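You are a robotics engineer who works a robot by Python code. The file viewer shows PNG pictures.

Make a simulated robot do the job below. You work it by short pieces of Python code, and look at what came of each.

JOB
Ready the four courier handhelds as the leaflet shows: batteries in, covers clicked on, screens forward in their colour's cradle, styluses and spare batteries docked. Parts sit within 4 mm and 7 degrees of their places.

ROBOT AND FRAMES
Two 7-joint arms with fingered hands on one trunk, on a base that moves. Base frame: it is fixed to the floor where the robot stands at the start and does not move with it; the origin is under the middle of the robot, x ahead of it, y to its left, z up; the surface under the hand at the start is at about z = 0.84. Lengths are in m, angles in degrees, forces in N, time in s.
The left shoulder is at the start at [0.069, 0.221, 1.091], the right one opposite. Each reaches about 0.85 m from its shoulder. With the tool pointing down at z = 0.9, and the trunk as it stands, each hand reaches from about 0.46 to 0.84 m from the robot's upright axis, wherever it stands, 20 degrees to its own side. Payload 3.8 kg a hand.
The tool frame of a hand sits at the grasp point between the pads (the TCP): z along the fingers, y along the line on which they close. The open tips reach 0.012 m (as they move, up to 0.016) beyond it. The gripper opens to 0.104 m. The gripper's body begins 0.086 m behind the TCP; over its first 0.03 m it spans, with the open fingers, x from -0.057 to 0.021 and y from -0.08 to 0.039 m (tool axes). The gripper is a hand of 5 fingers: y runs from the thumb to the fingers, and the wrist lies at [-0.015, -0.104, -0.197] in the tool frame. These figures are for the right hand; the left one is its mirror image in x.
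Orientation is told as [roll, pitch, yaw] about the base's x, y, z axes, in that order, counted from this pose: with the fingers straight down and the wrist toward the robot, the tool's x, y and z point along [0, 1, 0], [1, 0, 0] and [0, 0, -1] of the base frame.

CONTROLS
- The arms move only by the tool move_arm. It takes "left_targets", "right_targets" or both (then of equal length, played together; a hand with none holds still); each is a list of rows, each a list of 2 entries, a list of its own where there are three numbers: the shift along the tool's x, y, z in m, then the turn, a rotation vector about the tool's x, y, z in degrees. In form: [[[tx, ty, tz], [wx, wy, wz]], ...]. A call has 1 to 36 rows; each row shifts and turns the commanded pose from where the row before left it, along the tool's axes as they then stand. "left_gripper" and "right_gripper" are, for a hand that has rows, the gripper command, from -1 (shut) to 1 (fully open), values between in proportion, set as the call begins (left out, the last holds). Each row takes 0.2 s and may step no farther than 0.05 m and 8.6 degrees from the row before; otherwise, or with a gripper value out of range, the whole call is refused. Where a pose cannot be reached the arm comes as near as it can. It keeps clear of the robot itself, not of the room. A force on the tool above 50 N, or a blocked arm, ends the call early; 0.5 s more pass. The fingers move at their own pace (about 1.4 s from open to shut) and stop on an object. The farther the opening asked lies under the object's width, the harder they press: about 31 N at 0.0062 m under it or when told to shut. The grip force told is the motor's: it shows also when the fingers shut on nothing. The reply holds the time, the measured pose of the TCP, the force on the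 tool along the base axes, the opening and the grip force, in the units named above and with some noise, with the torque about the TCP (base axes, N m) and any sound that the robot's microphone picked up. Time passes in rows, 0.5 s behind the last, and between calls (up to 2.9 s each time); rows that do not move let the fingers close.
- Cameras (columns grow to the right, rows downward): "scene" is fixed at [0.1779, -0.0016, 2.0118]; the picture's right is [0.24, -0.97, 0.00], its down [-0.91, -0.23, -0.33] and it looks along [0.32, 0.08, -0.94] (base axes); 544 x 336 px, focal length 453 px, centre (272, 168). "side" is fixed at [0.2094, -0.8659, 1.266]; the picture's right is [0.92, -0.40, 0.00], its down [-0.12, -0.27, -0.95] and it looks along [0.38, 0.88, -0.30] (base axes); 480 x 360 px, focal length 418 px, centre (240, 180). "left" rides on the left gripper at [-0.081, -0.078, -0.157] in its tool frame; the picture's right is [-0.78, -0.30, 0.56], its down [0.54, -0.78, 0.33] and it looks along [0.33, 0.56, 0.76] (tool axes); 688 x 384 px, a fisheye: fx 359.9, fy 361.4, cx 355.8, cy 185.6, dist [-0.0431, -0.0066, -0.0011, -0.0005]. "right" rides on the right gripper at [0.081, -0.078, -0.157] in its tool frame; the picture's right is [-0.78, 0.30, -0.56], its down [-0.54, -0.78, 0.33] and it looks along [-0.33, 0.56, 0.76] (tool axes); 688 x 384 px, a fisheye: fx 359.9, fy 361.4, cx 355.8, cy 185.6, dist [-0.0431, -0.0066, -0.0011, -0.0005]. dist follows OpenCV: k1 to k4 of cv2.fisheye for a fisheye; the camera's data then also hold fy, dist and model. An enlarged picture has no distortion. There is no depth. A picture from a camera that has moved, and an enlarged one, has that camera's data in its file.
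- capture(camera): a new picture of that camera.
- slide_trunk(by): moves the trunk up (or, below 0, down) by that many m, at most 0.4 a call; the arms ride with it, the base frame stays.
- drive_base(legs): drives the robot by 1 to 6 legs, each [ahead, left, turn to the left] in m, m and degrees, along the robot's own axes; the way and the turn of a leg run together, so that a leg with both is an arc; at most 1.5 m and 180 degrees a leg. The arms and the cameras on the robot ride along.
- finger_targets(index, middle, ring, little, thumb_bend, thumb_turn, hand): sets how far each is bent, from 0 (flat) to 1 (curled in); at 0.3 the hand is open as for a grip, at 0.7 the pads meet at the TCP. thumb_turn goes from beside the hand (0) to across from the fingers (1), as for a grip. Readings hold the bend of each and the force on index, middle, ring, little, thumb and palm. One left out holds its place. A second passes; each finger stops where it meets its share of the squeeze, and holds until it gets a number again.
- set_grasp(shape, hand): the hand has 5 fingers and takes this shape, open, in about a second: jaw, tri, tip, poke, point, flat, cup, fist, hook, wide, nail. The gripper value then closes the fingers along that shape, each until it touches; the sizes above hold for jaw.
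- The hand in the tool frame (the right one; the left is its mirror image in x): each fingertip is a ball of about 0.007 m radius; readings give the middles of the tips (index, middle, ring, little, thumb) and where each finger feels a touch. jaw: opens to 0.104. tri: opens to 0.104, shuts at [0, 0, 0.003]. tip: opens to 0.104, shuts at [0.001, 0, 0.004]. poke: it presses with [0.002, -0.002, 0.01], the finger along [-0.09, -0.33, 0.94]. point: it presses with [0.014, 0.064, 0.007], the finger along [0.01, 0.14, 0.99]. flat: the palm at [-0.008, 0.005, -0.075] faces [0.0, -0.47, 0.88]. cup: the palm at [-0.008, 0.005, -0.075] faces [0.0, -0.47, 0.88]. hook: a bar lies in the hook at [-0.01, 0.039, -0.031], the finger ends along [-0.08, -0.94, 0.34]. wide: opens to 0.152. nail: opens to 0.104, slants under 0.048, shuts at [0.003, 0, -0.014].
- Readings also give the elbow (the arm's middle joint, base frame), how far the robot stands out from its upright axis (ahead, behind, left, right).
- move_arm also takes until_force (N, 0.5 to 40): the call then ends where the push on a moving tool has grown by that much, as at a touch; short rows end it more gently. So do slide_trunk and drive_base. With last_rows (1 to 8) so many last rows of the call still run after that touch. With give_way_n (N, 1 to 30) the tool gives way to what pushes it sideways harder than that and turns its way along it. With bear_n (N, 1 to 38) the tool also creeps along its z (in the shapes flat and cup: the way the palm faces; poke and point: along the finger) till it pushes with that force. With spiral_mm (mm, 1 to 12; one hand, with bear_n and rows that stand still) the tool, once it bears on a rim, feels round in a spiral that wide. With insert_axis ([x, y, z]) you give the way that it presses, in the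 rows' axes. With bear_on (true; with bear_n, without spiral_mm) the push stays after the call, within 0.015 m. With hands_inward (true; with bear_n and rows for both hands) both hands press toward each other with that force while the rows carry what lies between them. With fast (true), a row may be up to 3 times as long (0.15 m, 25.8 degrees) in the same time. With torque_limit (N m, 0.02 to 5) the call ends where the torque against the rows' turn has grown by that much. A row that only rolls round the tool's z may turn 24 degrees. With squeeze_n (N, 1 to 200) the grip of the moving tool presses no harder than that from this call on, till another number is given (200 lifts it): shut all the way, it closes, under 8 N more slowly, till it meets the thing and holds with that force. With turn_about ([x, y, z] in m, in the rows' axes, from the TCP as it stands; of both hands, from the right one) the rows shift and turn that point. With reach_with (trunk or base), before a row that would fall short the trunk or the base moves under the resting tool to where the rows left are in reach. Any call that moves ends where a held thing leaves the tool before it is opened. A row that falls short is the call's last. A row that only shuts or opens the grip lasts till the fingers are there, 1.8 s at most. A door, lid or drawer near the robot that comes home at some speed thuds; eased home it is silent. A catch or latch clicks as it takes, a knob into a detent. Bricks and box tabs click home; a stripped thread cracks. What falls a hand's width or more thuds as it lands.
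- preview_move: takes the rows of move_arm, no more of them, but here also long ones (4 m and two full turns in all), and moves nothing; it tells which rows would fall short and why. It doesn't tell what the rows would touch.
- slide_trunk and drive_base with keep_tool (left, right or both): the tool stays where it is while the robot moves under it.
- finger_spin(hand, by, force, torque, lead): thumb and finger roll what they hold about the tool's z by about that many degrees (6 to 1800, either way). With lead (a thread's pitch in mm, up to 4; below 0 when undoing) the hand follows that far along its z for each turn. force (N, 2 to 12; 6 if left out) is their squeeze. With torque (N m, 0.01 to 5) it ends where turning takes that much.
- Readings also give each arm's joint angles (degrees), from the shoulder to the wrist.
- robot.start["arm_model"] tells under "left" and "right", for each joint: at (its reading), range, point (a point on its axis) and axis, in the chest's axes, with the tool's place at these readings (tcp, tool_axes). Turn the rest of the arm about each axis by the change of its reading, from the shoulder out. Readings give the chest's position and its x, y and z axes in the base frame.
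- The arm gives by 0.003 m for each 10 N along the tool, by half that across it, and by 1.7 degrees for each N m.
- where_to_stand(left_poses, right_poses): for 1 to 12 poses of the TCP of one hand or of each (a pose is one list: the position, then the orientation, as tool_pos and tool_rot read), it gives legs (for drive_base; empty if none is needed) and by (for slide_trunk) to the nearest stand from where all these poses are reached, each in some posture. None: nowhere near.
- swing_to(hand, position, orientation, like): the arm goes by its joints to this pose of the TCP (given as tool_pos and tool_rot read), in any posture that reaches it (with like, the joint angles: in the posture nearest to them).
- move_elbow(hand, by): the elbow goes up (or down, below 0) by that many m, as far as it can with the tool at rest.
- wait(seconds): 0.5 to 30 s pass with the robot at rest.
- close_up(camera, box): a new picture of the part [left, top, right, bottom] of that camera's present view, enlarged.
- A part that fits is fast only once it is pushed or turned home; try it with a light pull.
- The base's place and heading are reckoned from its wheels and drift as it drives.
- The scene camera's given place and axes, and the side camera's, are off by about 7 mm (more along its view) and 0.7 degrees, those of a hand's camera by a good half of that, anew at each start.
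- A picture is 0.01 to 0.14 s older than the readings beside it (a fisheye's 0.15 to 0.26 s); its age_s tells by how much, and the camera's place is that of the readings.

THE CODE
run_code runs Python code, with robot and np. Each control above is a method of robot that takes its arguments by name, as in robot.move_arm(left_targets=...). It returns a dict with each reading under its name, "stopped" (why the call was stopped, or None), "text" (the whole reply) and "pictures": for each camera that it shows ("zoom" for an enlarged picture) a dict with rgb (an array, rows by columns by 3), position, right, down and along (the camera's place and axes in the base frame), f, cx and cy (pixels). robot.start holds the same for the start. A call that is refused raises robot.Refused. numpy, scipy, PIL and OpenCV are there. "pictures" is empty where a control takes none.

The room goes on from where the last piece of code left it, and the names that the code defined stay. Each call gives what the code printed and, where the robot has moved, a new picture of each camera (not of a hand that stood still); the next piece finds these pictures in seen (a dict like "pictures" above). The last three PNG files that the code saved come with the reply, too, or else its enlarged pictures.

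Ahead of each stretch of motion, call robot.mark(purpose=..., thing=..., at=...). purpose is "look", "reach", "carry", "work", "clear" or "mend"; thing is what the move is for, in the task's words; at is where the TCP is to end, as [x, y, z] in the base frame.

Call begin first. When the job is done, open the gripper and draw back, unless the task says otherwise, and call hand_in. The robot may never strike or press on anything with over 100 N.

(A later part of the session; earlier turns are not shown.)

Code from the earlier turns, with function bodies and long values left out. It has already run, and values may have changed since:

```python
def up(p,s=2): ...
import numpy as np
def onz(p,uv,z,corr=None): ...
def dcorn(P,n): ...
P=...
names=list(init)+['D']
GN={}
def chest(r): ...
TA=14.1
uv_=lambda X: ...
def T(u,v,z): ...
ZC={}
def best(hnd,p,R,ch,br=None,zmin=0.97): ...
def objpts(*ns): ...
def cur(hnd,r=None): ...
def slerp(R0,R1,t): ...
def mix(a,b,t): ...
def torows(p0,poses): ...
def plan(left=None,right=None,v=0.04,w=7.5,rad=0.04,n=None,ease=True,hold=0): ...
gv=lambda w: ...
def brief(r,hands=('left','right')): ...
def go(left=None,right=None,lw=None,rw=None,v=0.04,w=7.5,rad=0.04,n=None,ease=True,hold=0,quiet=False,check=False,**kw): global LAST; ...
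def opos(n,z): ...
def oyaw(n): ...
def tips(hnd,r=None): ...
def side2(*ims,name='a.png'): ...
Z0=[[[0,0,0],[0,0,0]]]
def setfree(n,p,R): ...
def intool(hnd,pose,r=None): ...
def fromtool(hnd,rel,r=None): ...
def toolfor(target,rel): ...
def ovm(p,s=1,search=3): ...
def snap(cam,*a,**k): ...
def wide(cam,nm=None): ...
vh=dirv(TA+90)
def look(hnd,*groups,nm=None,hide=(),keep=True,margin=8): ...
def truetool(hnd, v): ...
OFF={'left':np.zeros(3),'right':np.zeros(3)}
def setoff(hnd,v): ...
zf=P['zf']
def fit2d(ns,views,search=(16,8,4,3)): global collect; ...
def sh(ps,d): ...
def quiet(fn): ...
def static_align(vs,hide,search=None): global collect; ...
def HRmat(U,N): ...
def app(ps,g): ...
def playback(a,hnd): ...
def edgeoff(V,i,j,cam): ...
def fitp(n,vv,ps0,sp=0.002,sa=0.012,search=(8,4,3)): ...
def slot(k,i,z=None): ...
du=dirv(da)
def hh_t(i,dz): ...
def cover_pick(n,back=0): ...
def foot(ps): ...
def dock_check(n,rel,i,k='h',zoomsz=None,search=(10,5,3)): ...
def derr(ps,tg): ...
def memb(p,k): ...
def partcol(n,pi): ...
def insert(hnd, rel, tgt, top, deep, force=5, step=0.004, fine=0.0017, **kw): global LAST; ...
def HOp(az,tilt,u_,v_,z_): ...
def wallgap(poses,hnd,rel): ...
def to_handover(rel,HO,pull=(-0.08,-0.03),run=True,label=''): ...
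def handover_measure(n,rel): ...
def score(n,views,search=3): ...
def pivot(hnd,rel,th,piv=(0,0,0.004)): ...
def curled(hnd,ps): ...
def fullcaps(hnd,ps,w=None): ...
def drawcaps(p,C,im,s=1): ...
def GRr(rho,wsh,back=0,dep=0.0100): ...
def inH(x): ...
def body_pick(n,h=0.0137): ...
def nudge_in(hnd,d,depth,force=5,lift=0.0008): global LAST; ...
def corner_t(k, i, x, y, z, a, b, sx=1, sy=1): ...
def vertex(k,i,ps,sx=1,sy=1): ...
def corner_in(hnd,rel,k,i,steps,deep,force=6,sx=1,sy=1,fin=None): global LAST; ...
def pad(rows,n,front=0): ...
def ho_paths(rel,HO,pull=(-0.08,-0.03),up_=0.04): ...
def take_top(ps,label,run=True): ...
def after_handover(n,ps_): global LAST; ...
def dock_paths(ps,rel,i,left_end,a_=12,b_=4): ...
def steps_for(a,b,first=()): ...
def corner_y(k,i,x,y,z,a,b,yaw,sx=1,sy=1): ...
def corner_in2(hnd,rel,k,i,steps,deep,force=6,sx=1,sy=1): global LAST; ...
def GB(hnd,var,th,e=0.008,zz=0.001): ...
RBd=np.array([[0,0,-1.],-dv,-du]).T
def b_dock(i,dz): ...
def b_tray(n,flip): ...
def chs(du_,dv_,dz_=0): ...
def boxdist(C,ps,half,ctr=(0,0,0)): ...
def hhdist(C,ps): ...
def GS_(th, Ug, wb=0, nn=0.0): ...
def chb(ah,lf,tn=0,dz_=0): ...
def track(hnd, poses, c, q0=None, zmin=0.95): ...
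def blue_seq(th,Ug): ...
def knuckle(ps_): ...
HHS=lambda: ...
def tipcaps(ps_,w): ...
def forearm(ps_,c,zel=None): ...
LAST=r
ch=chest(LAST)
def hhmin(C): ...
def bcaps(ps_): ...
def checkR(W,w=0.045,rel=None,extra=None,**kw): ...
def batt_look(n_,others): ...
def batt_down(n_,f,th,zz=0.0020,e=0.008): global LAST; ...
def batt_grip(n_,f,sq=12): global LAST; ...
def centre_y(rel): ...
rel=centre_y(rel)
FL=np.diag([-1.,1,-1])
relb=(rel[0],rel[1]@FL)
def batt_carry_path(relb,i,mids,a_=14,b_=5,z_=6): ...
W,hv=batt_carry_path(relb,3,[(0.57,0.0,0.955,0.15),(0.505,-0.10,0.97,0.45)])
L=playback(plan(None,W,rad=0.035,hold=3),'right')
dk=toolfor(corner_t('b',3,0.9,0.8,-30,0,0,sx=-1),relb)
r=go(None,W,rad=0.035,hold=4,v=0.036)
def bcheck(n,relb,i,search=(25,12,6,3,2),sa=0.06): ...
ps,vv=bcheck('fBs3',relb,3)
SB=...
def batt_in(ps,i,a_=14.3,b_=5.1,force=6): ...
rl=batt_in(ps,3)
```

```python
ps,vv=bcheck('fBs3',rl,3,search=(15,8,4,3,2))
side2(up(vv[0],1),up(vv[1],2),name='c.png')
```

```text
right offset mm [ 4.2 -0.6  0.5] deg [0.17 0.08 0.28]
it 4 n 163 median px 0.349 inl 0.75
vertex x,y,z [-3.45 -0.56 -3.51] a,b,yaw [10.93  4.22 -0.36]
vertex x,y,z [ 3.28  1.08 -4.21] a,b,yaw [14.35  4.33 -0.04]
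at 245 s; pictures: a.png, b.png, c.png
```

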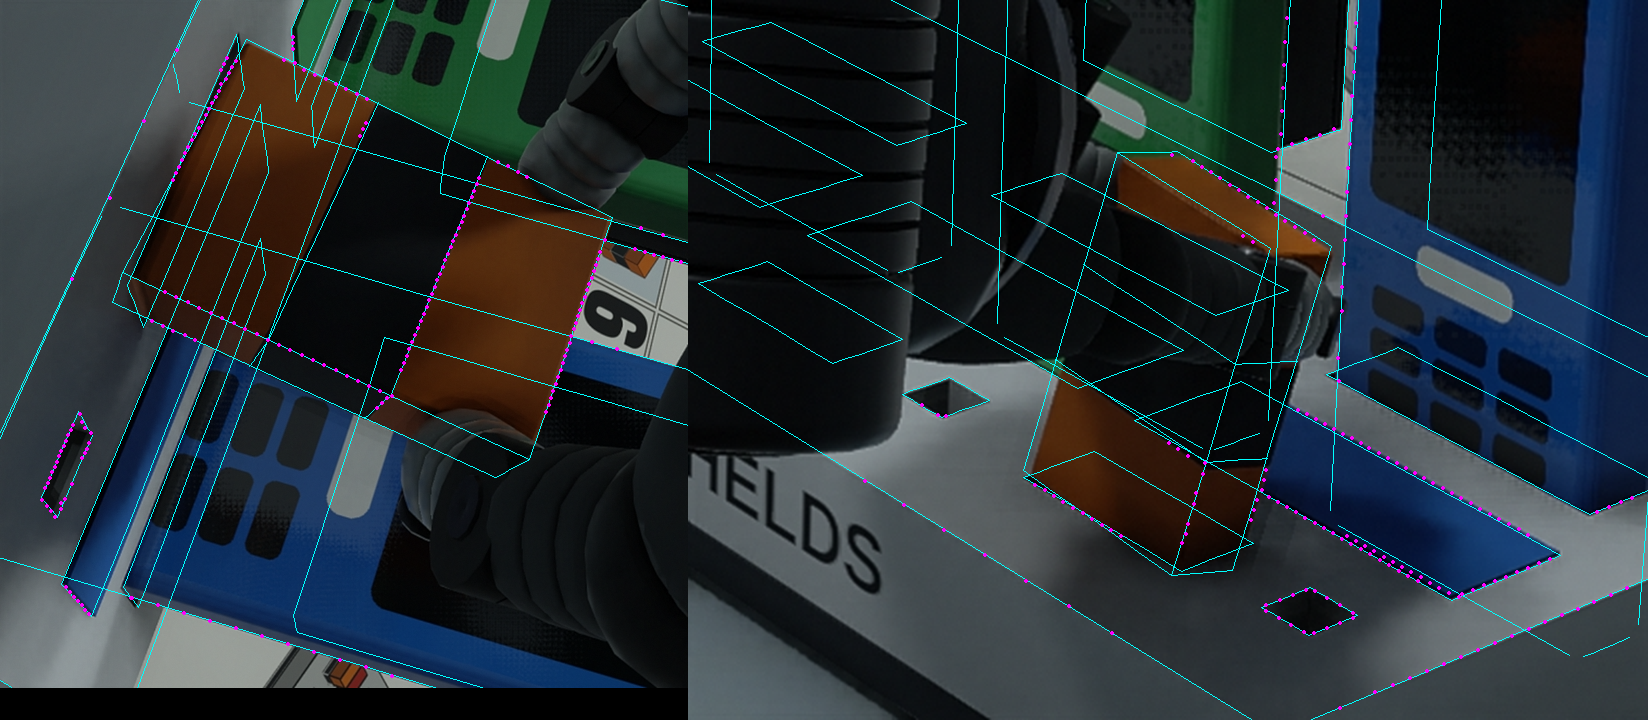

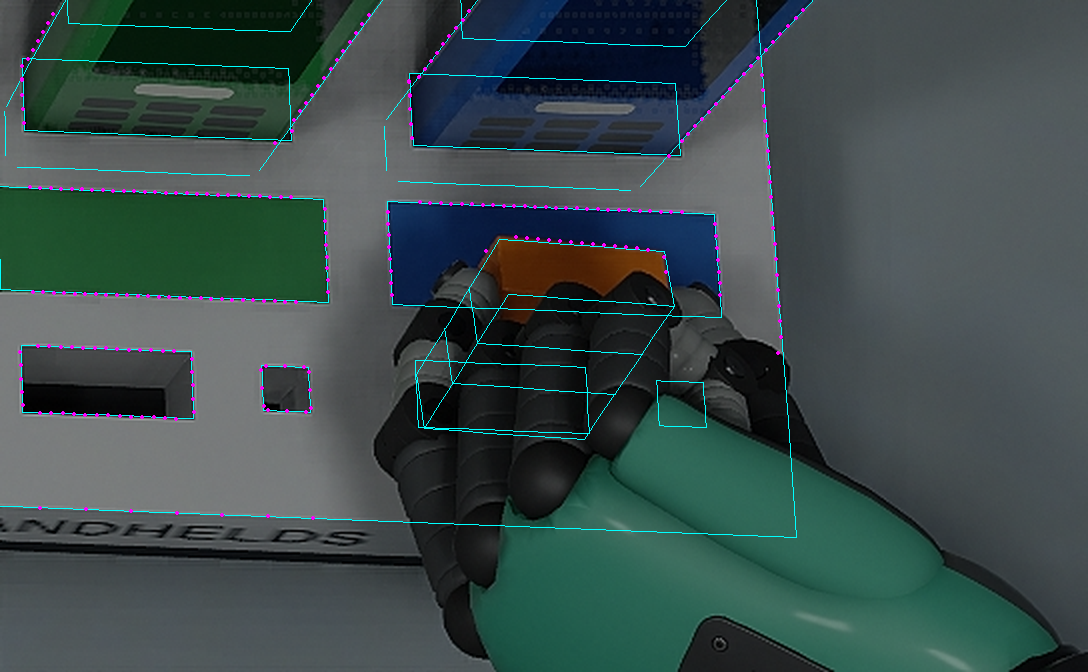

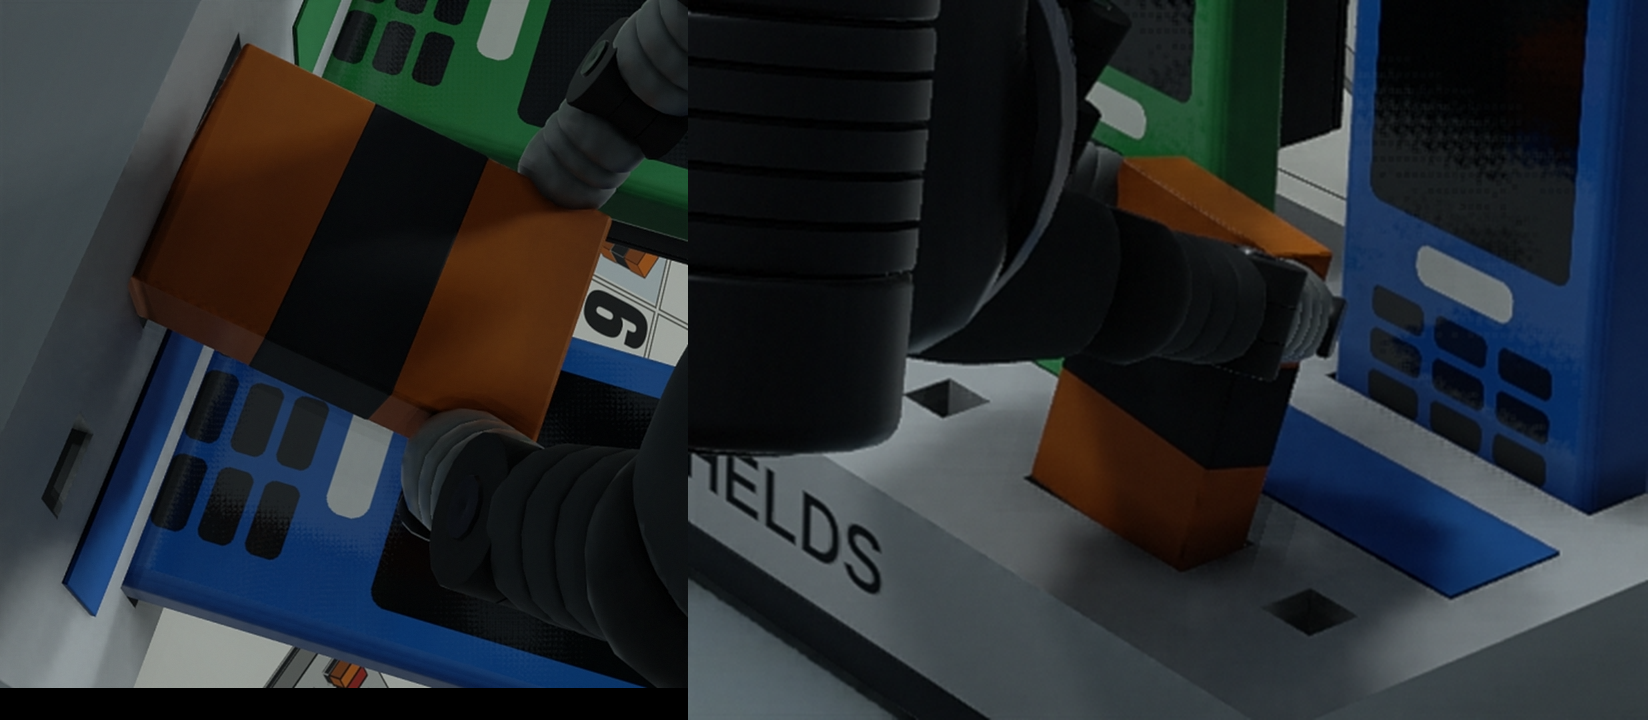

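```python
for p0 in(fromtool('right',rl),ps):
    q=fitp('fBs3',list(vv[1:]),p0,sp=0.002,sa=0.04,search=(8,4,3,2)); vertex('b',3,q,-1)
setfree('fBs3',*fromtool('right',rl)); ovm(vv[1],2).save('a.png'); print(LAST['right_mean force'] if 'right_mean force' in LAST else None,[v.get('age_s') for v in vv])
```

```text
it 3 n 61 median px 0.217 inl 0.75
vertex x,y,z [ 2.34  1.59 -5.44] a,b,yaw [13.81  4.66 -1.93]
it 3 n 61 median px 0.232 inl 0.75
vertex x,y,z [ 2.5   1.51 -5.41] a,b,yaw [14.05  4.64 -1.78]
None [0.25, 0.09, 0.075]
at 245 s; pictures: a.png
```

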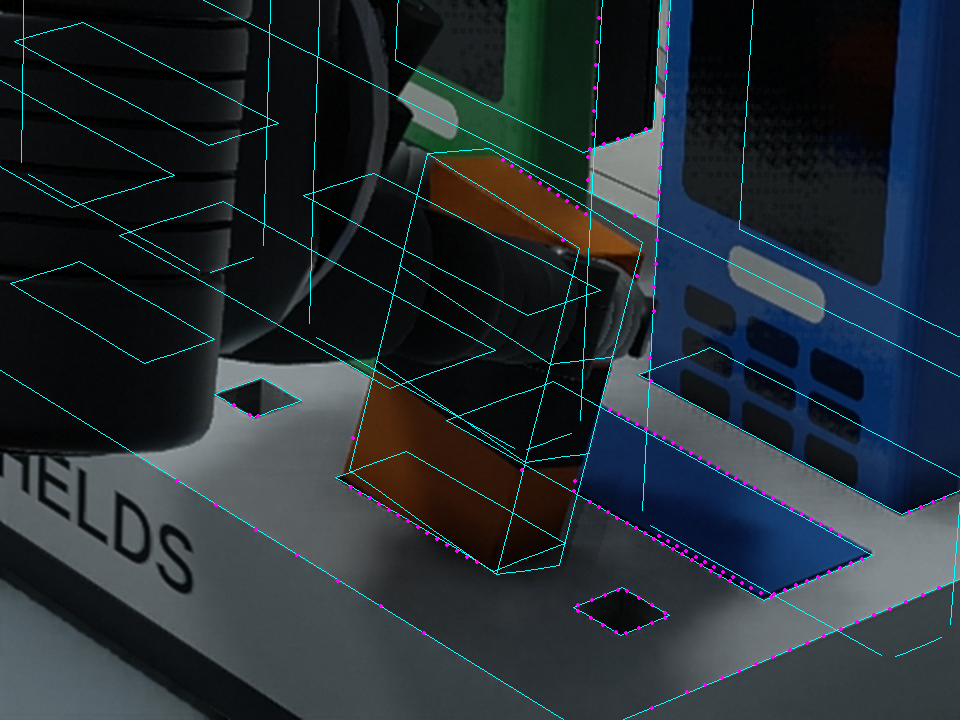

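```python
rl=intool('right',q)
S=[(1.6,1.2,-6.2,11.8,3.9,-1.2),(1.1,1.0,-7.4,9.3,3.0,-0.6),(0.9,0.8,-9,6.6,2.1,-0.3),(0.9,0.8,-11,4,1.2,0),(0.9,0.8,-13.3,1.8,0.5,0),(0.9,0.8,-16,0,0,0)]
poses=[toolfor(corner_y('b',3,*s,sx=-1),rl) for s in S]+[toolfor(corner_y('b',3,0.9,0.8,-31,0,0,0,sx=-1),rl)]
print(robot.preview_move(right_targets=torows(cur('right'),poses))['text'].split('\n')[0]); x=poses[-1]; print('cam',uv_(x[0]+x[1]@[0.081,-0.078,-0.165]),'tcp z',x[0][2])
r=corner_in2('right',rl,'b',3,S,-34,force=7,sx=-1); print(r.get('right_touch'),r['right_elbow'])
```

```text
every row is in reach
cam [[ 0.3102 -0.457   0.862 ]] tcp z 0.8976694410743621
t 248.0 stopped: stopped in row 10 (right hand): the force on the tool changed by as much as was asked; the commanded pose now lies on the row's line, as far along as the tool got
  right [0.5747, -0.2567, 0.9004] [-76.2, 1.1, 100.7] F [-0.8, -1.4, 2.3] T [0.02, 0.01, 0.0] w 0.031 g 12.2 ff [11.0, 0.0, 0.0, 0.0, 11.6, 0.0] q [158, 115, -141, 71, 148, -70, -172]
  >> right joints allow a turn about the tool's z of: [70.0, -20.0] / stopped in row 10 (right hand): the force on the tool changed by as much as was asked; the commanded pose now lies on the row's line, as far along as the tool got
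vertex x,y,z [  0.18   1.36 -28.01] a,b,yaw [-0.71 -0.11  0.15]
[[0.0005, 0.0179, 0.0039], None, None, None, [-0.0013, -0.0182, 0.0029]] [0.1154, -0.2474, 0.9974]
at 248 s; pictures: scene, right, side
```

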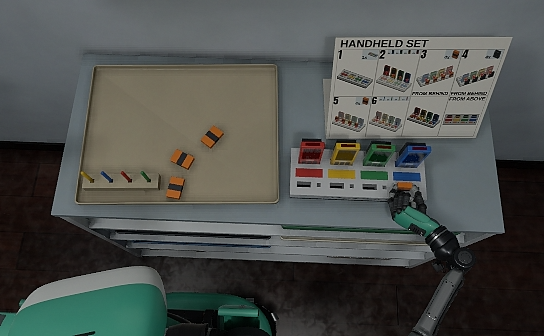

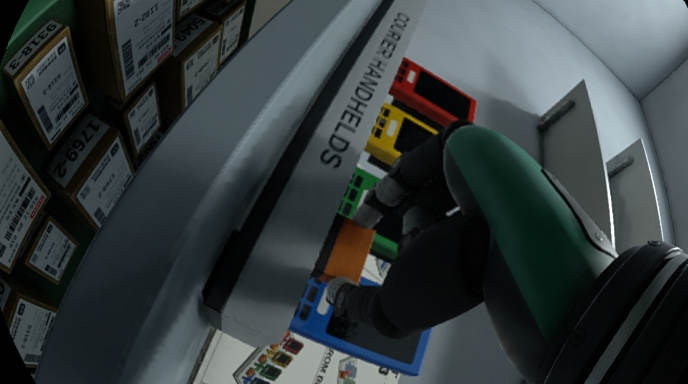

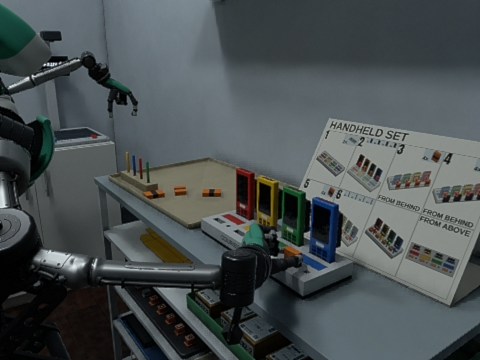

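```python
def b_home(i): return corner_t('b',i,0.95,0.8,-28,0,0,sx=-1)
setfree('fBs3',*b_home(3)); names.append('fBs3')
def to_pick(n_,f,th,mids,hz=0.028):
    c0=cur('right'); pk=app(b_tray(n_,f),GB('right','A',th)); hvr=sh(pk,np.array([0,0,hz])-np.array([0.002,0.0015,-0.0025]))
    return [sh(c0,[0,0,0.035]-0.008*du)]+[(T(u_,v_,zz),slerp(c0[1],pk[1],s)) for u_,v_,zz,s in mids]+[sh(hvr,[0,0,0.02]),hvr],pk
def armclr(W,zels=(0.98,1.03,1.08),**kw):
    L=playback(plan(None,W,**kw),'right')
    for ze in zels:
        o=[forearm(sh(x,OFF['right']),ch,zel=ze) for x in L]; print(ze,[None if f is None else round(1000*hhmin(f[0])) for f in o][-12:],[None if f is None else round(float(f[2][2]),2) for f in o][-3:])
for th in(32,26):
    W,pk=to_pick('B4',0,th,[(0.50,-0.12,0.97,0.45),(0.62,0.08,0.97,0.8)])
    checkR(W,rad=0.04); armclr(W+[pk],rad=0.04)
```

```text
hand-hh [52, 57, 61, 60, 59, 58, 57, 56, 53, 44, 47, 51, 72, 102, 99, 91, 89, 92, 87]
arm-hh [219, 223, 217, 211, 207, 202, 197, 192, 182, 165, 146, 130, 119, 109, 90, 72, 49, 42, 37]
margin [12, 16, 10, 9, 21, 28, 29, 26, 24, 27, 31, 37, 44, 46, 44, 43, 40, 36, 30]
sty [603, 603, 571, 531, 492, 453, 415, 378, 341, 306, 276, 248, 224, 206, 196, 199, 208, 215, 216]
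reach [542, 535, 500, 464, 432, 406, 385, 370, 364, 374, 393, 416, 443, 474, 509, 544, 580, 606, 609]
18 every row is in reach
0.98 [184, 167, 148, 132, 113, 94, 74, 54, 41, 38, 31, 29] [1.02, 1.01, 1.01]
1.03 [184, 167, 148, 132, 120, 104, 86, 64, 43, 36, 27, 25] [1.03, 1.03, 1.03]
1.08 [184, 167, 148, 132, 120, 112, 97, 79, 56, 44, 30, 26] [1.08, 1.06, 1.06]
hand-hh [52, 57, 60, 60, 59, 58, 57, 56, 55, 48, 46, 53, 71, 101, 108, 98, 92, 92, 86]
arm-hh [219, 223, 218, 213, 208, 204, 200, 196, 188, 172, 153, 137, 126, 117, 103, 82, 58, 47, 40]
margin [12, 16, 9, 8, 20, 28, 28, 24, 22, 24, 28, 33, 39, 47, 48, 46, 43, 42, 39]
sty [603, 603, 571, 532, 493, 454, 416, 379, 342, 308, 277, 249, 225, 205, 195, 197, 208, 215, 216]
reach [542, 536, 500, 464, 431, 403, 381, 363, 356, 362, 379, 401, 427, 456, 491, 528, 564, 591, 593]
18 every row is in reach
0.98 [189, 174, 155, 139, 122, 106, 87, 64, 47, 43, 35, 34] [1.0, 0.99, 0.99]
1.03 [189, 174, 155, 139, 127, 115, 96, 74, 52, 39, 27, 23] [1.03, 1.03, 1.03]
1.08 [189, 174, 155, 139, 127, 120, 107, 89, 65, 50, 35, 29] [1.08, 1.07, 1.07]
at 248 s; pictures: scene, side
```

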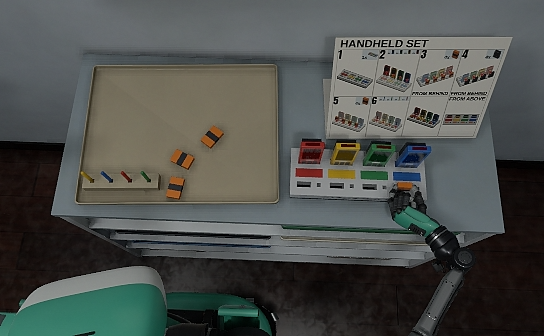

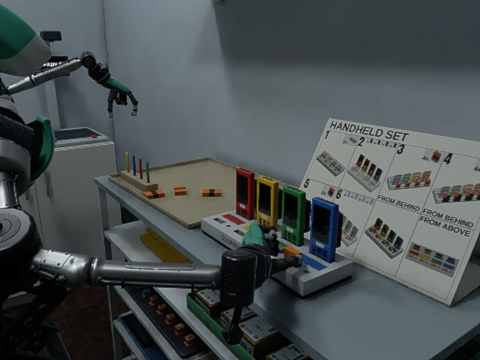

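```python
def leave_and_go(W,pk,thing,w=0.046,**kw):
    global LAST
    a=plan(None,W,rad=0.035,hold=3,**kw)['right_targets']
    robot.mark(purpose='clear',thing='docked part',at=W[0][0].tolist())
    r=robot.move_arm(right_targets=Z0*2+a[:2],right_gripper=gv(w)); LAST=r
    if r['stopped']: brief(r,['right']); return r
    robot.mark(purpose='reach',thing=thing,at=pk[0].tolist())
    r=robot.move_arm(right_targets=a[2:]); LAST=r; brief(r,['right']); print(r['right_elbow']); return r
W,pk=to_pick('B4',0,30,[(0.50,-0.12,0.97,0.45),(0.62,0.08,0.97,0.8)])
r=leave_and_go(W,pk,'spare battery for the green cradle')
vr=batt_look('B4',[('B7',)])
X=tips('right')[[0,4]]+OFF['right']; bp=b_tray('B4',0); print(((X-bp[0])@bp[1]*1000).round(1))
wr=cur('right')[0]+cur('right')[1]@[-0.015,-0.104,-0.197]; el=np.array(LAST['right_elbow']); print('forearm now, at pick',1000*hhmin([(el,wr,0.042)]),1000*hhmin([(el-[0,0,0.014],wr-[0,0,0.028],0.042)]))
ovm(vr[0]).save('a.png')
```

```text
t 254.1 stopped: None
  right [0.6363, 0.2655, 0.8835] [30.2, 0.1, 65.9] F [0.1, -0.3, -0.2] T [0.02, -0.03, -0.01] w 0.0454 g 0.1 ff [0.1, 0.0, 0.1, 0.1, 0.0, 0.0] q [101, 25, -98, 44, 141, -71, -37]
  >> right joints allow a turn about the tool's z of: [120.0, -10.0]
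[0.3976, -0.0112, 1.0843]
it 3 n 456 median px 0.330 inl 0.80
('right', 254.1) [-0.3932  2.0486  0.73  ] [ 0.1237 -0.3745 -0.0171]
right offset mm [-1.6 -0.7 -1.7] deg [0.14 0.29 0.23]
[[-17.1 -28.1  26.5]
 [-18.2  33.2  26.4]]
forearm now, at pick 38.266102769858364 22.221177407443776
at 254 s; pictures: scene, right, side, a.png
```

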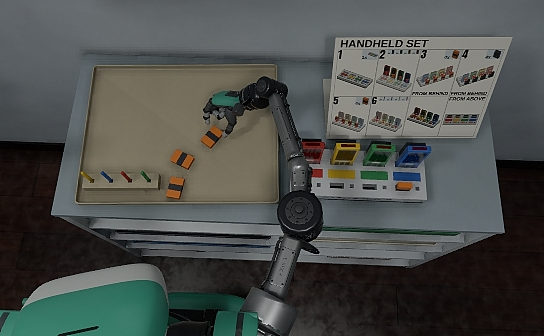

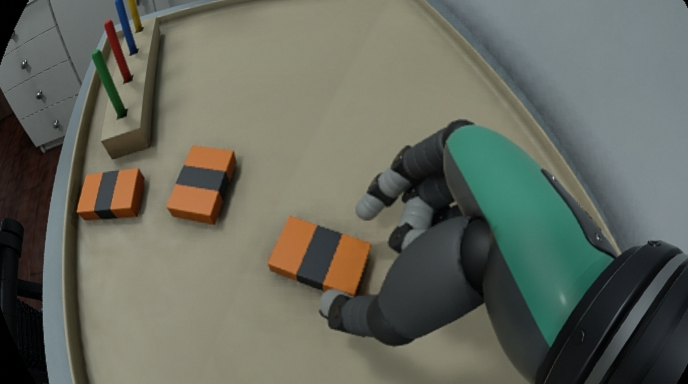

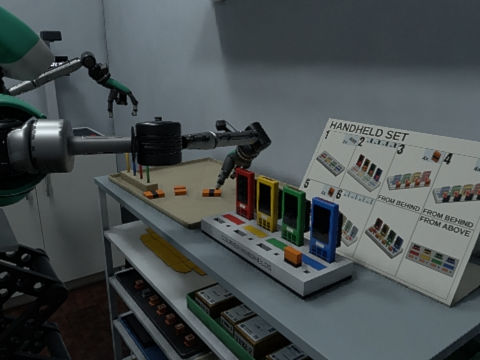

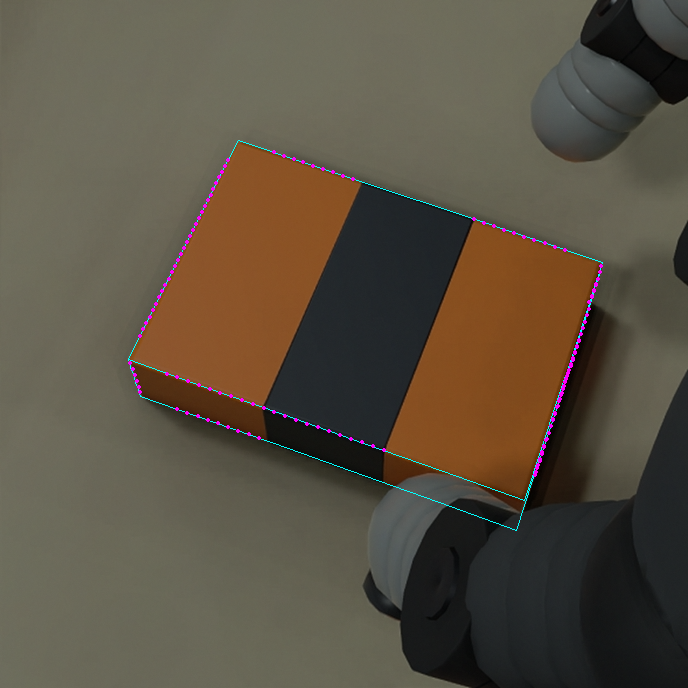

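```python
def batt_grip(n_,f,sq=12):
    global LAST
    r=robot.move_arm(right_targets=Z0,right_gripper=-1,squeeze_n=sq); LAST=r; brief(r,['right'])
    if min(r['right_finger forces'][i] for i in(0,4))<5: r=robot.move_arm(right_targets=Z0*2); LAST=r; brief(r,['right'])
    print(r.get('right_touch'),r['right_fingertips'])
    g='fBg'; bp=b_tray(n_,f); names.remove(n_); setfree(g,*bp); nm=names+[g]
    vr=look('right',(g,),nm=nm,hide=[g],keep=False,margin=20) if len([x for x in names if x[0]=='B'])>0 else [snap('right',objpts(g),nm=nm,margin=20)]
    if vr[0]['grp'] not in GN: GN[vr[0]['grp']]=np.zeros(6)
    tp=truetool('right',vr[0]); p0=(bp[0]-OFF['right']+(tp[0]-cur('right')[0]),bp[1])
    q=fitp(g,vr[:1],p0,sp=0.002,sa=0.01,search=(25,12,6,3,2)); ovm(vr[0]).save('a.png')
    rel=(tp[1].T@(q[0]-tp[0]),tp[1].T@q[1]); print('tips on battery',((np.array(r['right_fingertips'])[[0,4]]-rel[0])@rel[1]*1000).round(1)); return rel[0],rel[1]@FL
Y,vr=batt_down('B4',0,30)
if -0.5<Y[:,2].min() and Y[:,2].max()<4.2:
    relb=batt_grip('B4',0)
    W,hv=batt_carry_path(relb,2,[(0.61,0.07,0.965,0.2),(0.505,-0.10,0.965,0.6)])
    checkR(W,w=0.032,rel=relb,rad=0.035,hold=3)
    dk=toolfor(corner_t('b',2,0.9,0.8,-30,0,0,sx=-1),relb); print(robot.preview_move(right_targets=torows(cur('right'),W+[mix(hv,dk,0.5),dk]))['text'].split('\n')[0])
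```

```text
t 255.4 stopped: None
  right [0.6386, 0.2646, 0.8612] [30.2, 0.4, 65.4] F [-0.2, 0.2, -1.3] T [0.0, -0.01, 0.0] w 0.0454 g 0.0 ff [0.0, 0.0, 0.0, 0.1, 0.1, 0.0] q [98, 24, -97, 41, 141, -70, -38]
  >> right joints allow a turn about the tool's z of: [120.0, -10.0]
it 3 n 316 median px 0.270 inl 0.78
('right', 255.4) [-0.9783  1.7666  2.1846] [ 0.1759 -0.1796 -0.0697]
right offset mm [-1.3  0.4 -2.7] deg [0.17 0.09 0.17]
[[-19.6 -29.4   3.1]
 [-20.3  31.9   3.3]]
t 256.5 stopped: None
  right [0.6388, 0.2646, 0.8616] [30.2, 0.3, 65.2] F [0.1, 0.2, 0.5] T [0.02, 0.02, 0.0] w 0.0308 g 12.5 ff [8.6, 0.1, 0.0, 0.0, 8.4, 0.1] q [98, 24, -97, 41, 141, -70, -38]
  >> right joints allow a turn about the tool's z of: [120.0, -10.0]
[[-0.0003, 0.017, 0.0044], None, None, None, [-0.0009, -0.0188, 0.0026]] [[0.0002, 0.0212, 0.0037], [-0.007, -0.004, -0.0504], [-0.0252, -0.0078, -0.0572], [-0.0359, -0.0083, -0.064], [-0.0001, -0.0239, 0.0033]]
it 3 n 87 median px 0.239 inl 0.95
('right', 256.5) [-1.1159  0.8434  0.0383] [-0.0621  0.0167 -0.1705]
it 4 n 164 median px 0.115 inl 0.79
tips on battery [[-19.6 -21.8   3.6]
 [-20.4  23.3   3.9]]
hand-hh [75, 83, 87, 83, 88, 89, 67, 51, 41, 40, 43, 47, 52, 48, 46, 43, 43, 43, 43, 43]
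arm-hh [26, 33, 46, 63, 85, 100, 109, 120, 135, 152, 163, 167, 169, 171, 173, 171, 166, 166, 166, 166]
margin [28, 32, 41, 42, 45, 46, 45, 39, 35, 31, 28, 25, 33, 34, 29, 27, 23, 23, 23, 23]
sty [176, 175, 172, 168, 172, 195, 227, 252, 280, 312, 347, 384, 420, 457, 495, 521, 523, 523, 523, 523]
reach [604, 602, 585, 547, 508, 475, 450, 427, 407, 394, 395, 408, 426, 447, 471, 491, 493, 493, 493, 493]
19 every row is in reach
every row is in reach
at 257 s; pictures: scene, right, side, a.png
```

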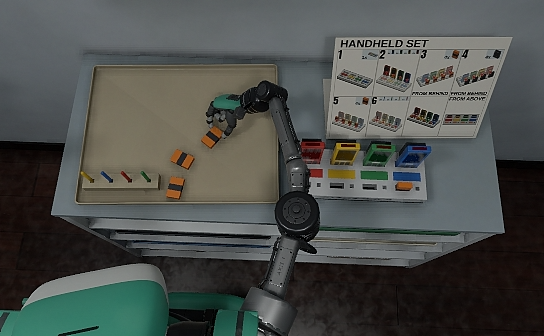

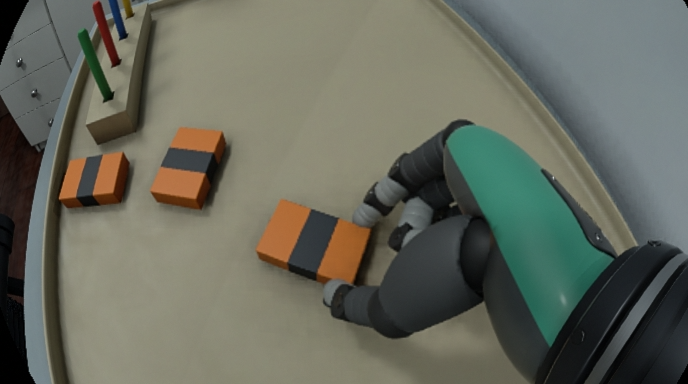

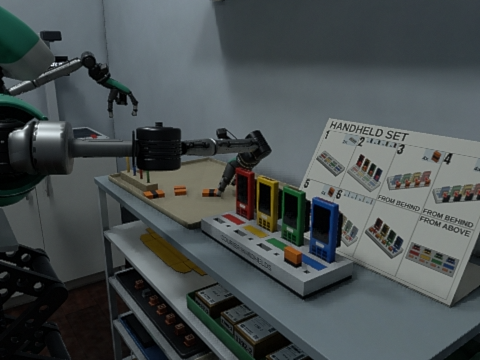

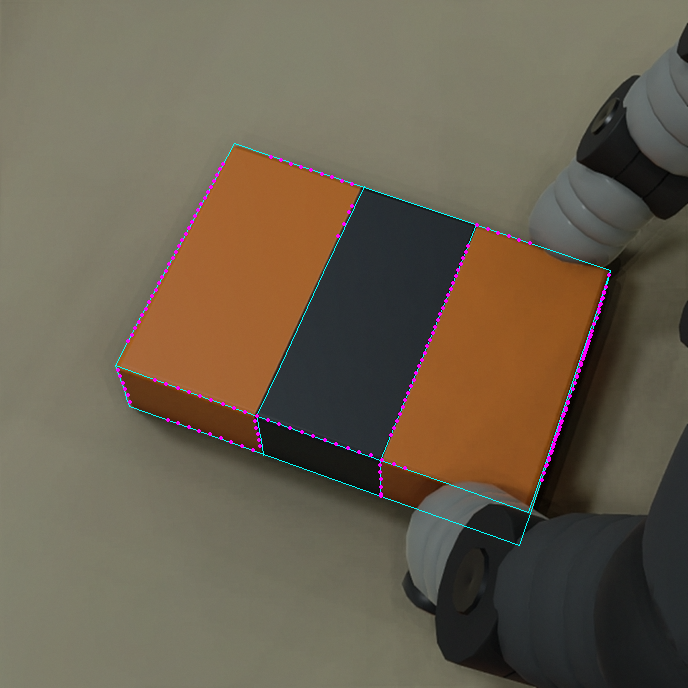

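```python
robot.mark(purpose='carry',thing='spare battery to the green cradle',at=hv[0].tolist())
r=go(None,W,rad=0.035,hold=4,v=0.036); print(r.get('right_touch'),r['right_elbow'])
ps,vv=bcheck('fBs2',relb,2)
```

```text
t 258.8 stopped: stopped in row 10 (right hand): the held thing left the tool; the commanded pose is now the measured one
  right [0.5422, 0.1015, 0.9635] [-3.1, -8.0, 79.8] F [0.2, -0.1, 0.3] T [-0.01, 0.02, -0.03] w 0.0097 g 0.1 ff [0.0, 0.0, 0.0, 0.0, 0.0, 0.0] q [115, 76, -95, 106, 123, -60, -46]
  >> right joints allow a turn about the tool's z of: [190.0, -140.0] / stopped in row 10 (right hand): the held thing left the tool; the commanded pose is now the measured one
None [0.2533, -0.224, 1.1092]
right offset mm [-3.  -3.7  2.6] deg [-0.04 -0.12  0.24]
it 4 n 13 median px 0.345 inl 0.54
vertex x,y,z [ 19.73 290.19  44.23] a,b,yaw [ 54.68  18.24 -15.7 ]
vertex x,y,z [ 27.56 299.79  41.43] a,b,yaw [ 52.81  20.42 -18.64]
at 259 s; pictures: scene, right, side, a.png, b.png
```

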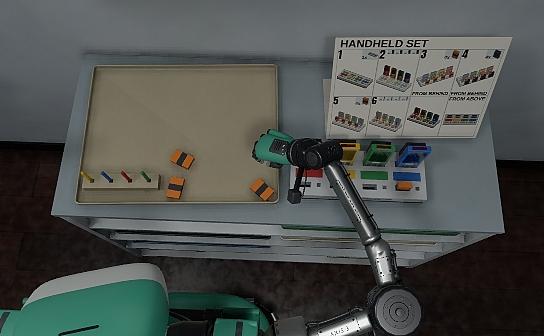

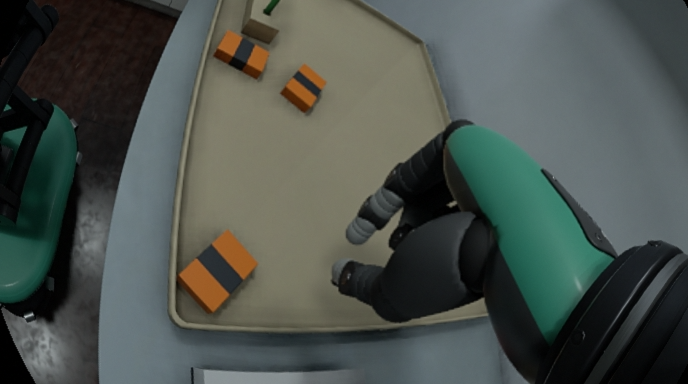

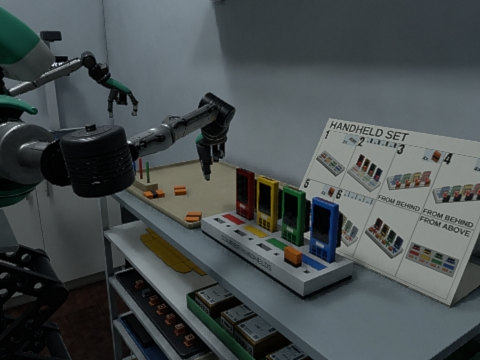

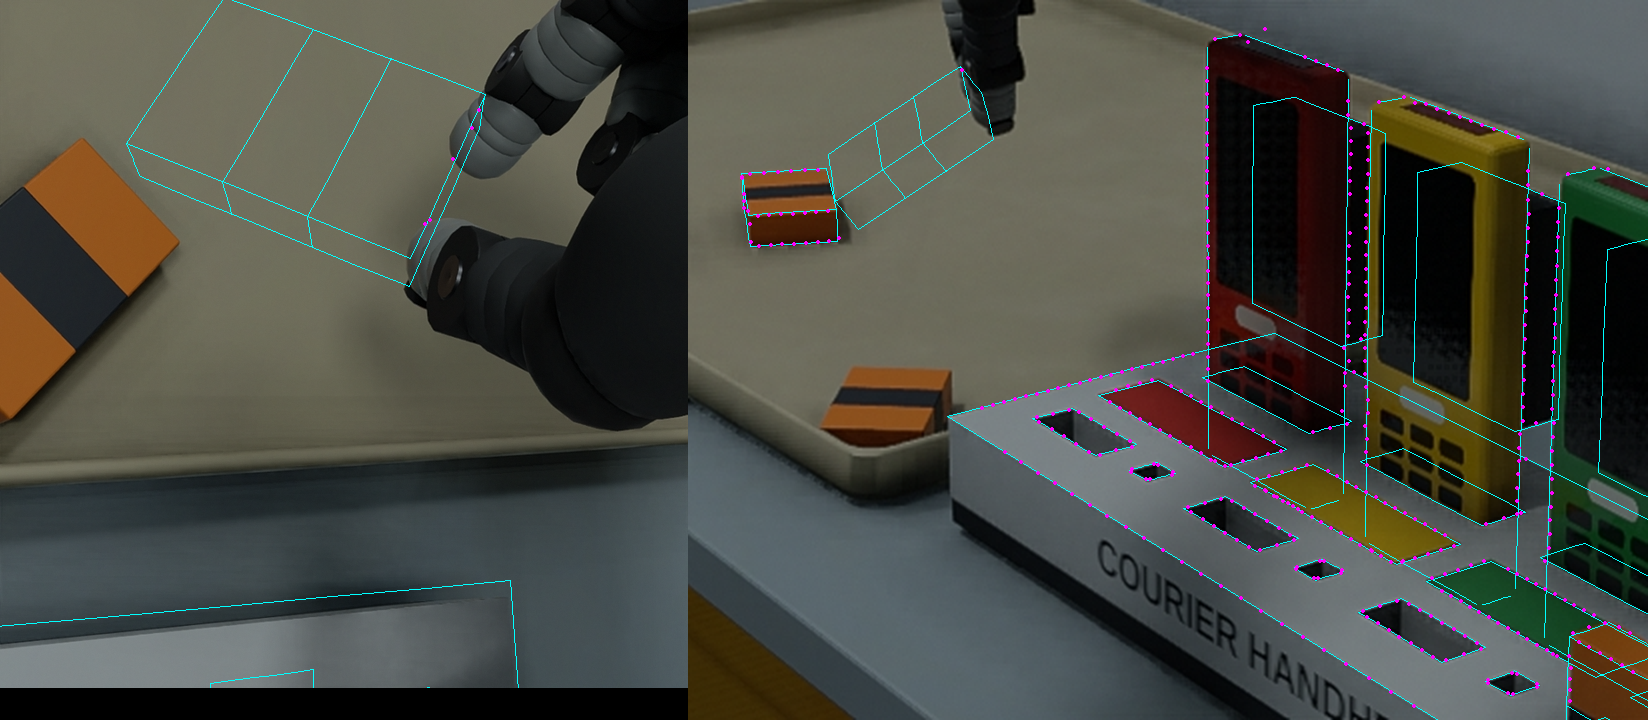

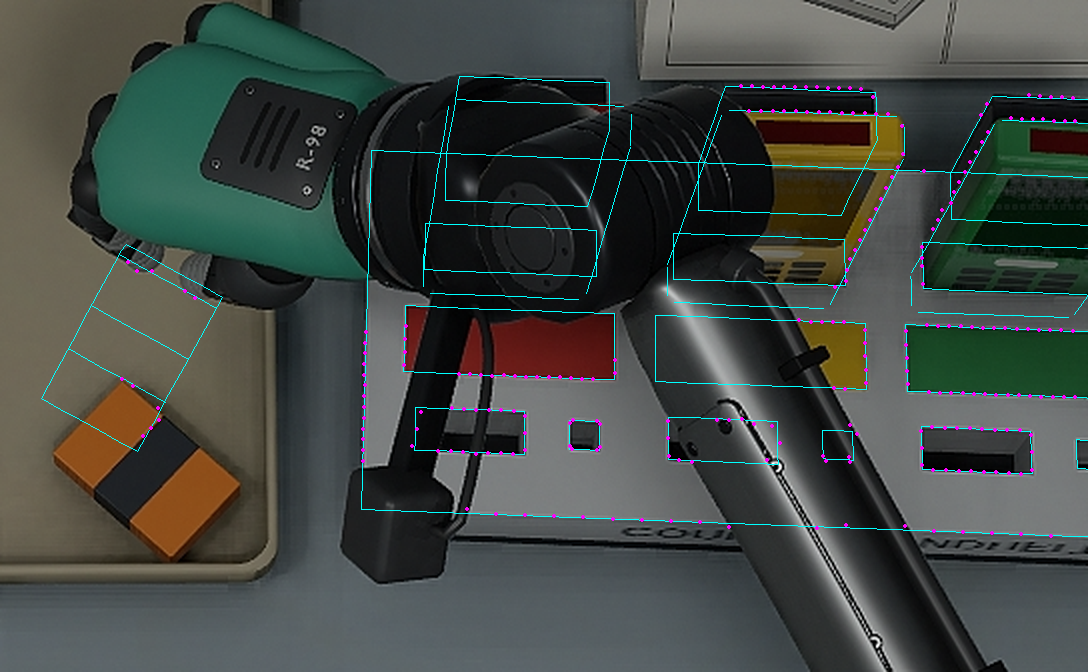

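```python
sc=dict(robot.capture(camera='scene')['pictures']['scene']); sc['cam']='scene'
c=onz(sc,np.array([[263,189.5]]),zf+0.013)[0]; print(uv_(c))
P.update({'B9x':c[0],'B9y':c[1],'B9a':np.radians(TA+45)}); names.append('B9')
s3=snap('scene',objpts('B9'),minsz=56); s1=snap('side',objpts('B9'),minsz=60)
fit2d(['B9'],[s3],search=(20,10,5,3)); fit2d(['B9'],[s3,s1],search=(5,3,2)); print(uv_(opos('B9',0)),oyaw('B9')-TA)
vr=look('right',('B9',),keep=False,margin=40); setoff('right',vr[0])
side2(ovm(vr[0]),ovm(s1,2)); ovm(s3,2).save('b.png')
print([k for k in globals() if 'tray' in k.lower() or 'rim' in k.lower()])
print(uv_(objpts('B9')).round(4))
```

```text
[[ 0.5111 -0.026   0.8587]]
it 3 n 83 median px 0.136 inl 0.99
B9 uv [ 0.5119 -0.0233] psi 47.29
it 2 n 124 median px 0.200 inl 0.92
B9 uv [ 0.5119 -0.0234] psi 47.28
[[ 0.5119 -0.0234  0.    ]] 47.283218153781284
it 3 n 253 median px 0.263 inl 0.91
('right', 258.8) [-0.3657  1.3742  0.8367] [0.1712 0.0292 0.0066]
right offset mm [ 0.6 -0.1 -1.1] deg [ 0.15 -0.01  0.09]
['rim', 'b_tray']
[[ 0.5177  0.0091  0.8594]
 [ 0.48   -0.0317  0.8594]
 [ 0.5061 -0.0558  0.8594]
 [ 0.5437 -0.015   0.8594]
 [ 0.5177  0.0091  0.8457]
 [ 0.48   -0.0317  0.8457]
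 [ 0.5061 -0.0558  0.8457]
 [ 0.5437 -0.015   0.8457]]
at 259 s; pictures: a.png, b.png
```

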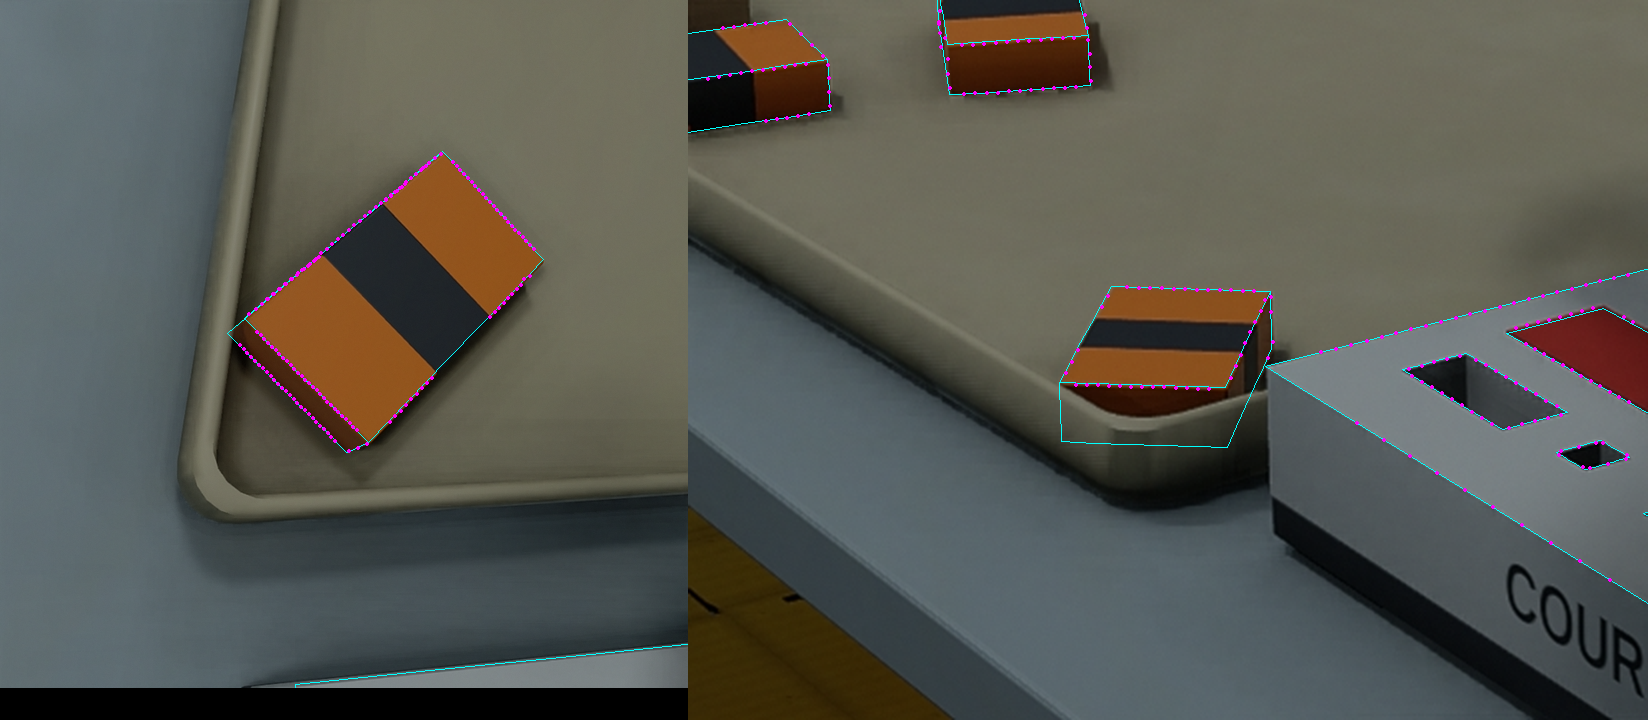

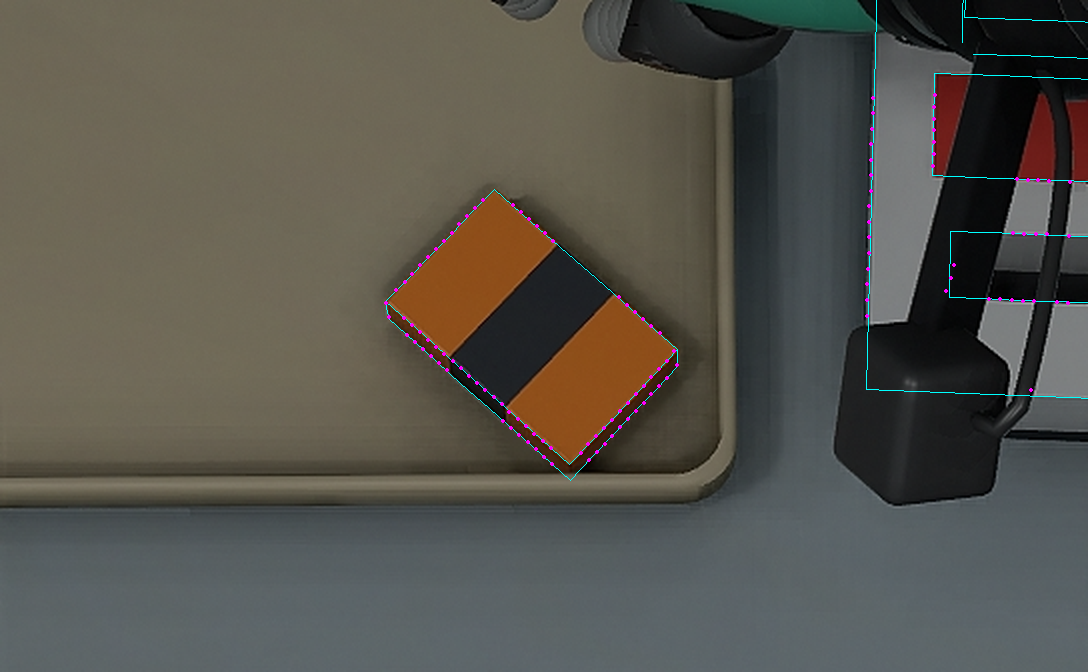

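```python
ch=chest(LAST); print(uv_(ch[1]@ZC['right']['pts'][1]+ch[0]))
for var,f,ths in(('A',1,(0,8,15,22,30)),('A',0,(0,10,20)),('B',1,(30,40,48))):
    for th in ths:
        e=0.012 if f==1 else 0.021
        g_=GB('right',var,th,e=e); pk=app(b_tray('B9',f),g_); m1,q1=best('right',*pk,ch,br=-1); m2,q2=best('right',*pk,ch,br=1)
        dks=[round(best('right',*app(b_dock(i,-0.028),g_),ch,br=-1,zmin=0.9)[0]) for i in range(3)]
        print(var,f,th,round(m1),None if q1 is None else q1.round().astype(int).tolist(),round(m2),'hh %.0f'%(1000*hhmin(tipcaps(pk,0.044))),'docks',dks)
```

```text
[[0.1136 0.0057 1.0901]]
A 1 0 26 [117, 47, -118, 83, 138, -88, -114] 27 hh 19 docks [22, 36, 38]
A 1 8 22 [117, 41, -120, 78, 138, -93, -110] 22 hh 18 docks [20, 34, 34]
A 1 15 19 [119, 34, -127, 73, 143, -96, -109] 19 hh 21 docks [19, 30, 31]
A 1 22 14 [118, 28, -129, 67, 144, -101, -107] 14 hh 30 docks [18, 27, 30]
A 1 30 9 [117, 21, -135, 60, 148, -106, -107] 9 hh 46 docks [19, 26, 38]
A 0 0 12 [134, 57, -131, 132, 59, -83, 116] 12 hh 57 docks [23, 37, 39]
A 0 10 7 [137, 65, -136, 137, 51, -77, 120] 7 hh 55 docks [20, 33, 34]
A 0 20 3 [134, 76, -135, 141, 41, -71, 122] 3 hh 53 docks [19, 29, 28]
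B 1 30 18 [129, 28, -129, 108, 80, -97, 103] 18 hh 82 docks [0, 4, 13]
B 1 40 13 [127, 21, -131, 101, 83, -102, 97] 13 hh 85 docks [1, 5, 14]
B 1 48 11 [127, 12, -136, 95, 89, -102, 92] 11 hh 86 docks [4, 8, 16]
at 259 s; pictures: none, as the robot has not moved
```

```python
c0=cur('right'); g_=GB('right','A',18,e=0.011,zz=0.0008); pk=app(b_tray('B9',1),g_); hvr=sh(pk,np.array([0,0,0.026])-OFF['right'])
W=[(hvr[0]+[0,0,0.045]+0.015*vh,slerp(c0[1],pk[1],0.85)),hvr]
checkR(W,rad=0.03,hold=3)
dk=app(b_dock(2,-0.030),g_); hv=app((corner_t('b',2,3,3,5,14,5,sx=-1)[0],corner_t('b',2,3,3,5,14,5,sx=-1)[1]@FL),g_)
W2=W+[pk,sh(pk,[0,0,0.05]),(T(0.52,-0.05,0.96),slerp(pk[1],hv[1],0.35)),(T(0.505,-0.17,0.96),slerp(pk[1],hv[1],0.7)),hv,mix(hv,dk,0.5),dk]
print(robot.preview_move(right_targets=torows(c0,W2))['text'].split('\n')[0])
```

```text
hand-hh [43, 42, 40, 40, 41, 44, 48, 54, 60, 67, 72, 55, 45, 45, 45, 45]
arm-hh [121, 117, 111, 105, 101, 94, 88, 82, 73, 72, 73, 63, 59, 59, 59, 59]
margin [38, 40, 42, 36, 30, 25, 20, 14, 9, 8, 9, 8, 9, 9, 9, 9]
sty [260, 256, 249, 242, 236, 231, 227, 224, 222, 219, 209, 205, 205, 205, 205, 205]
reach [423, 430, 445, 459, 472, 484, 495, 505, 514, 522, 530, 536, 539, 539, 539, 539]
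15 every row is in reach
every row is in reach
at 259 s; pictures: scene, side
```

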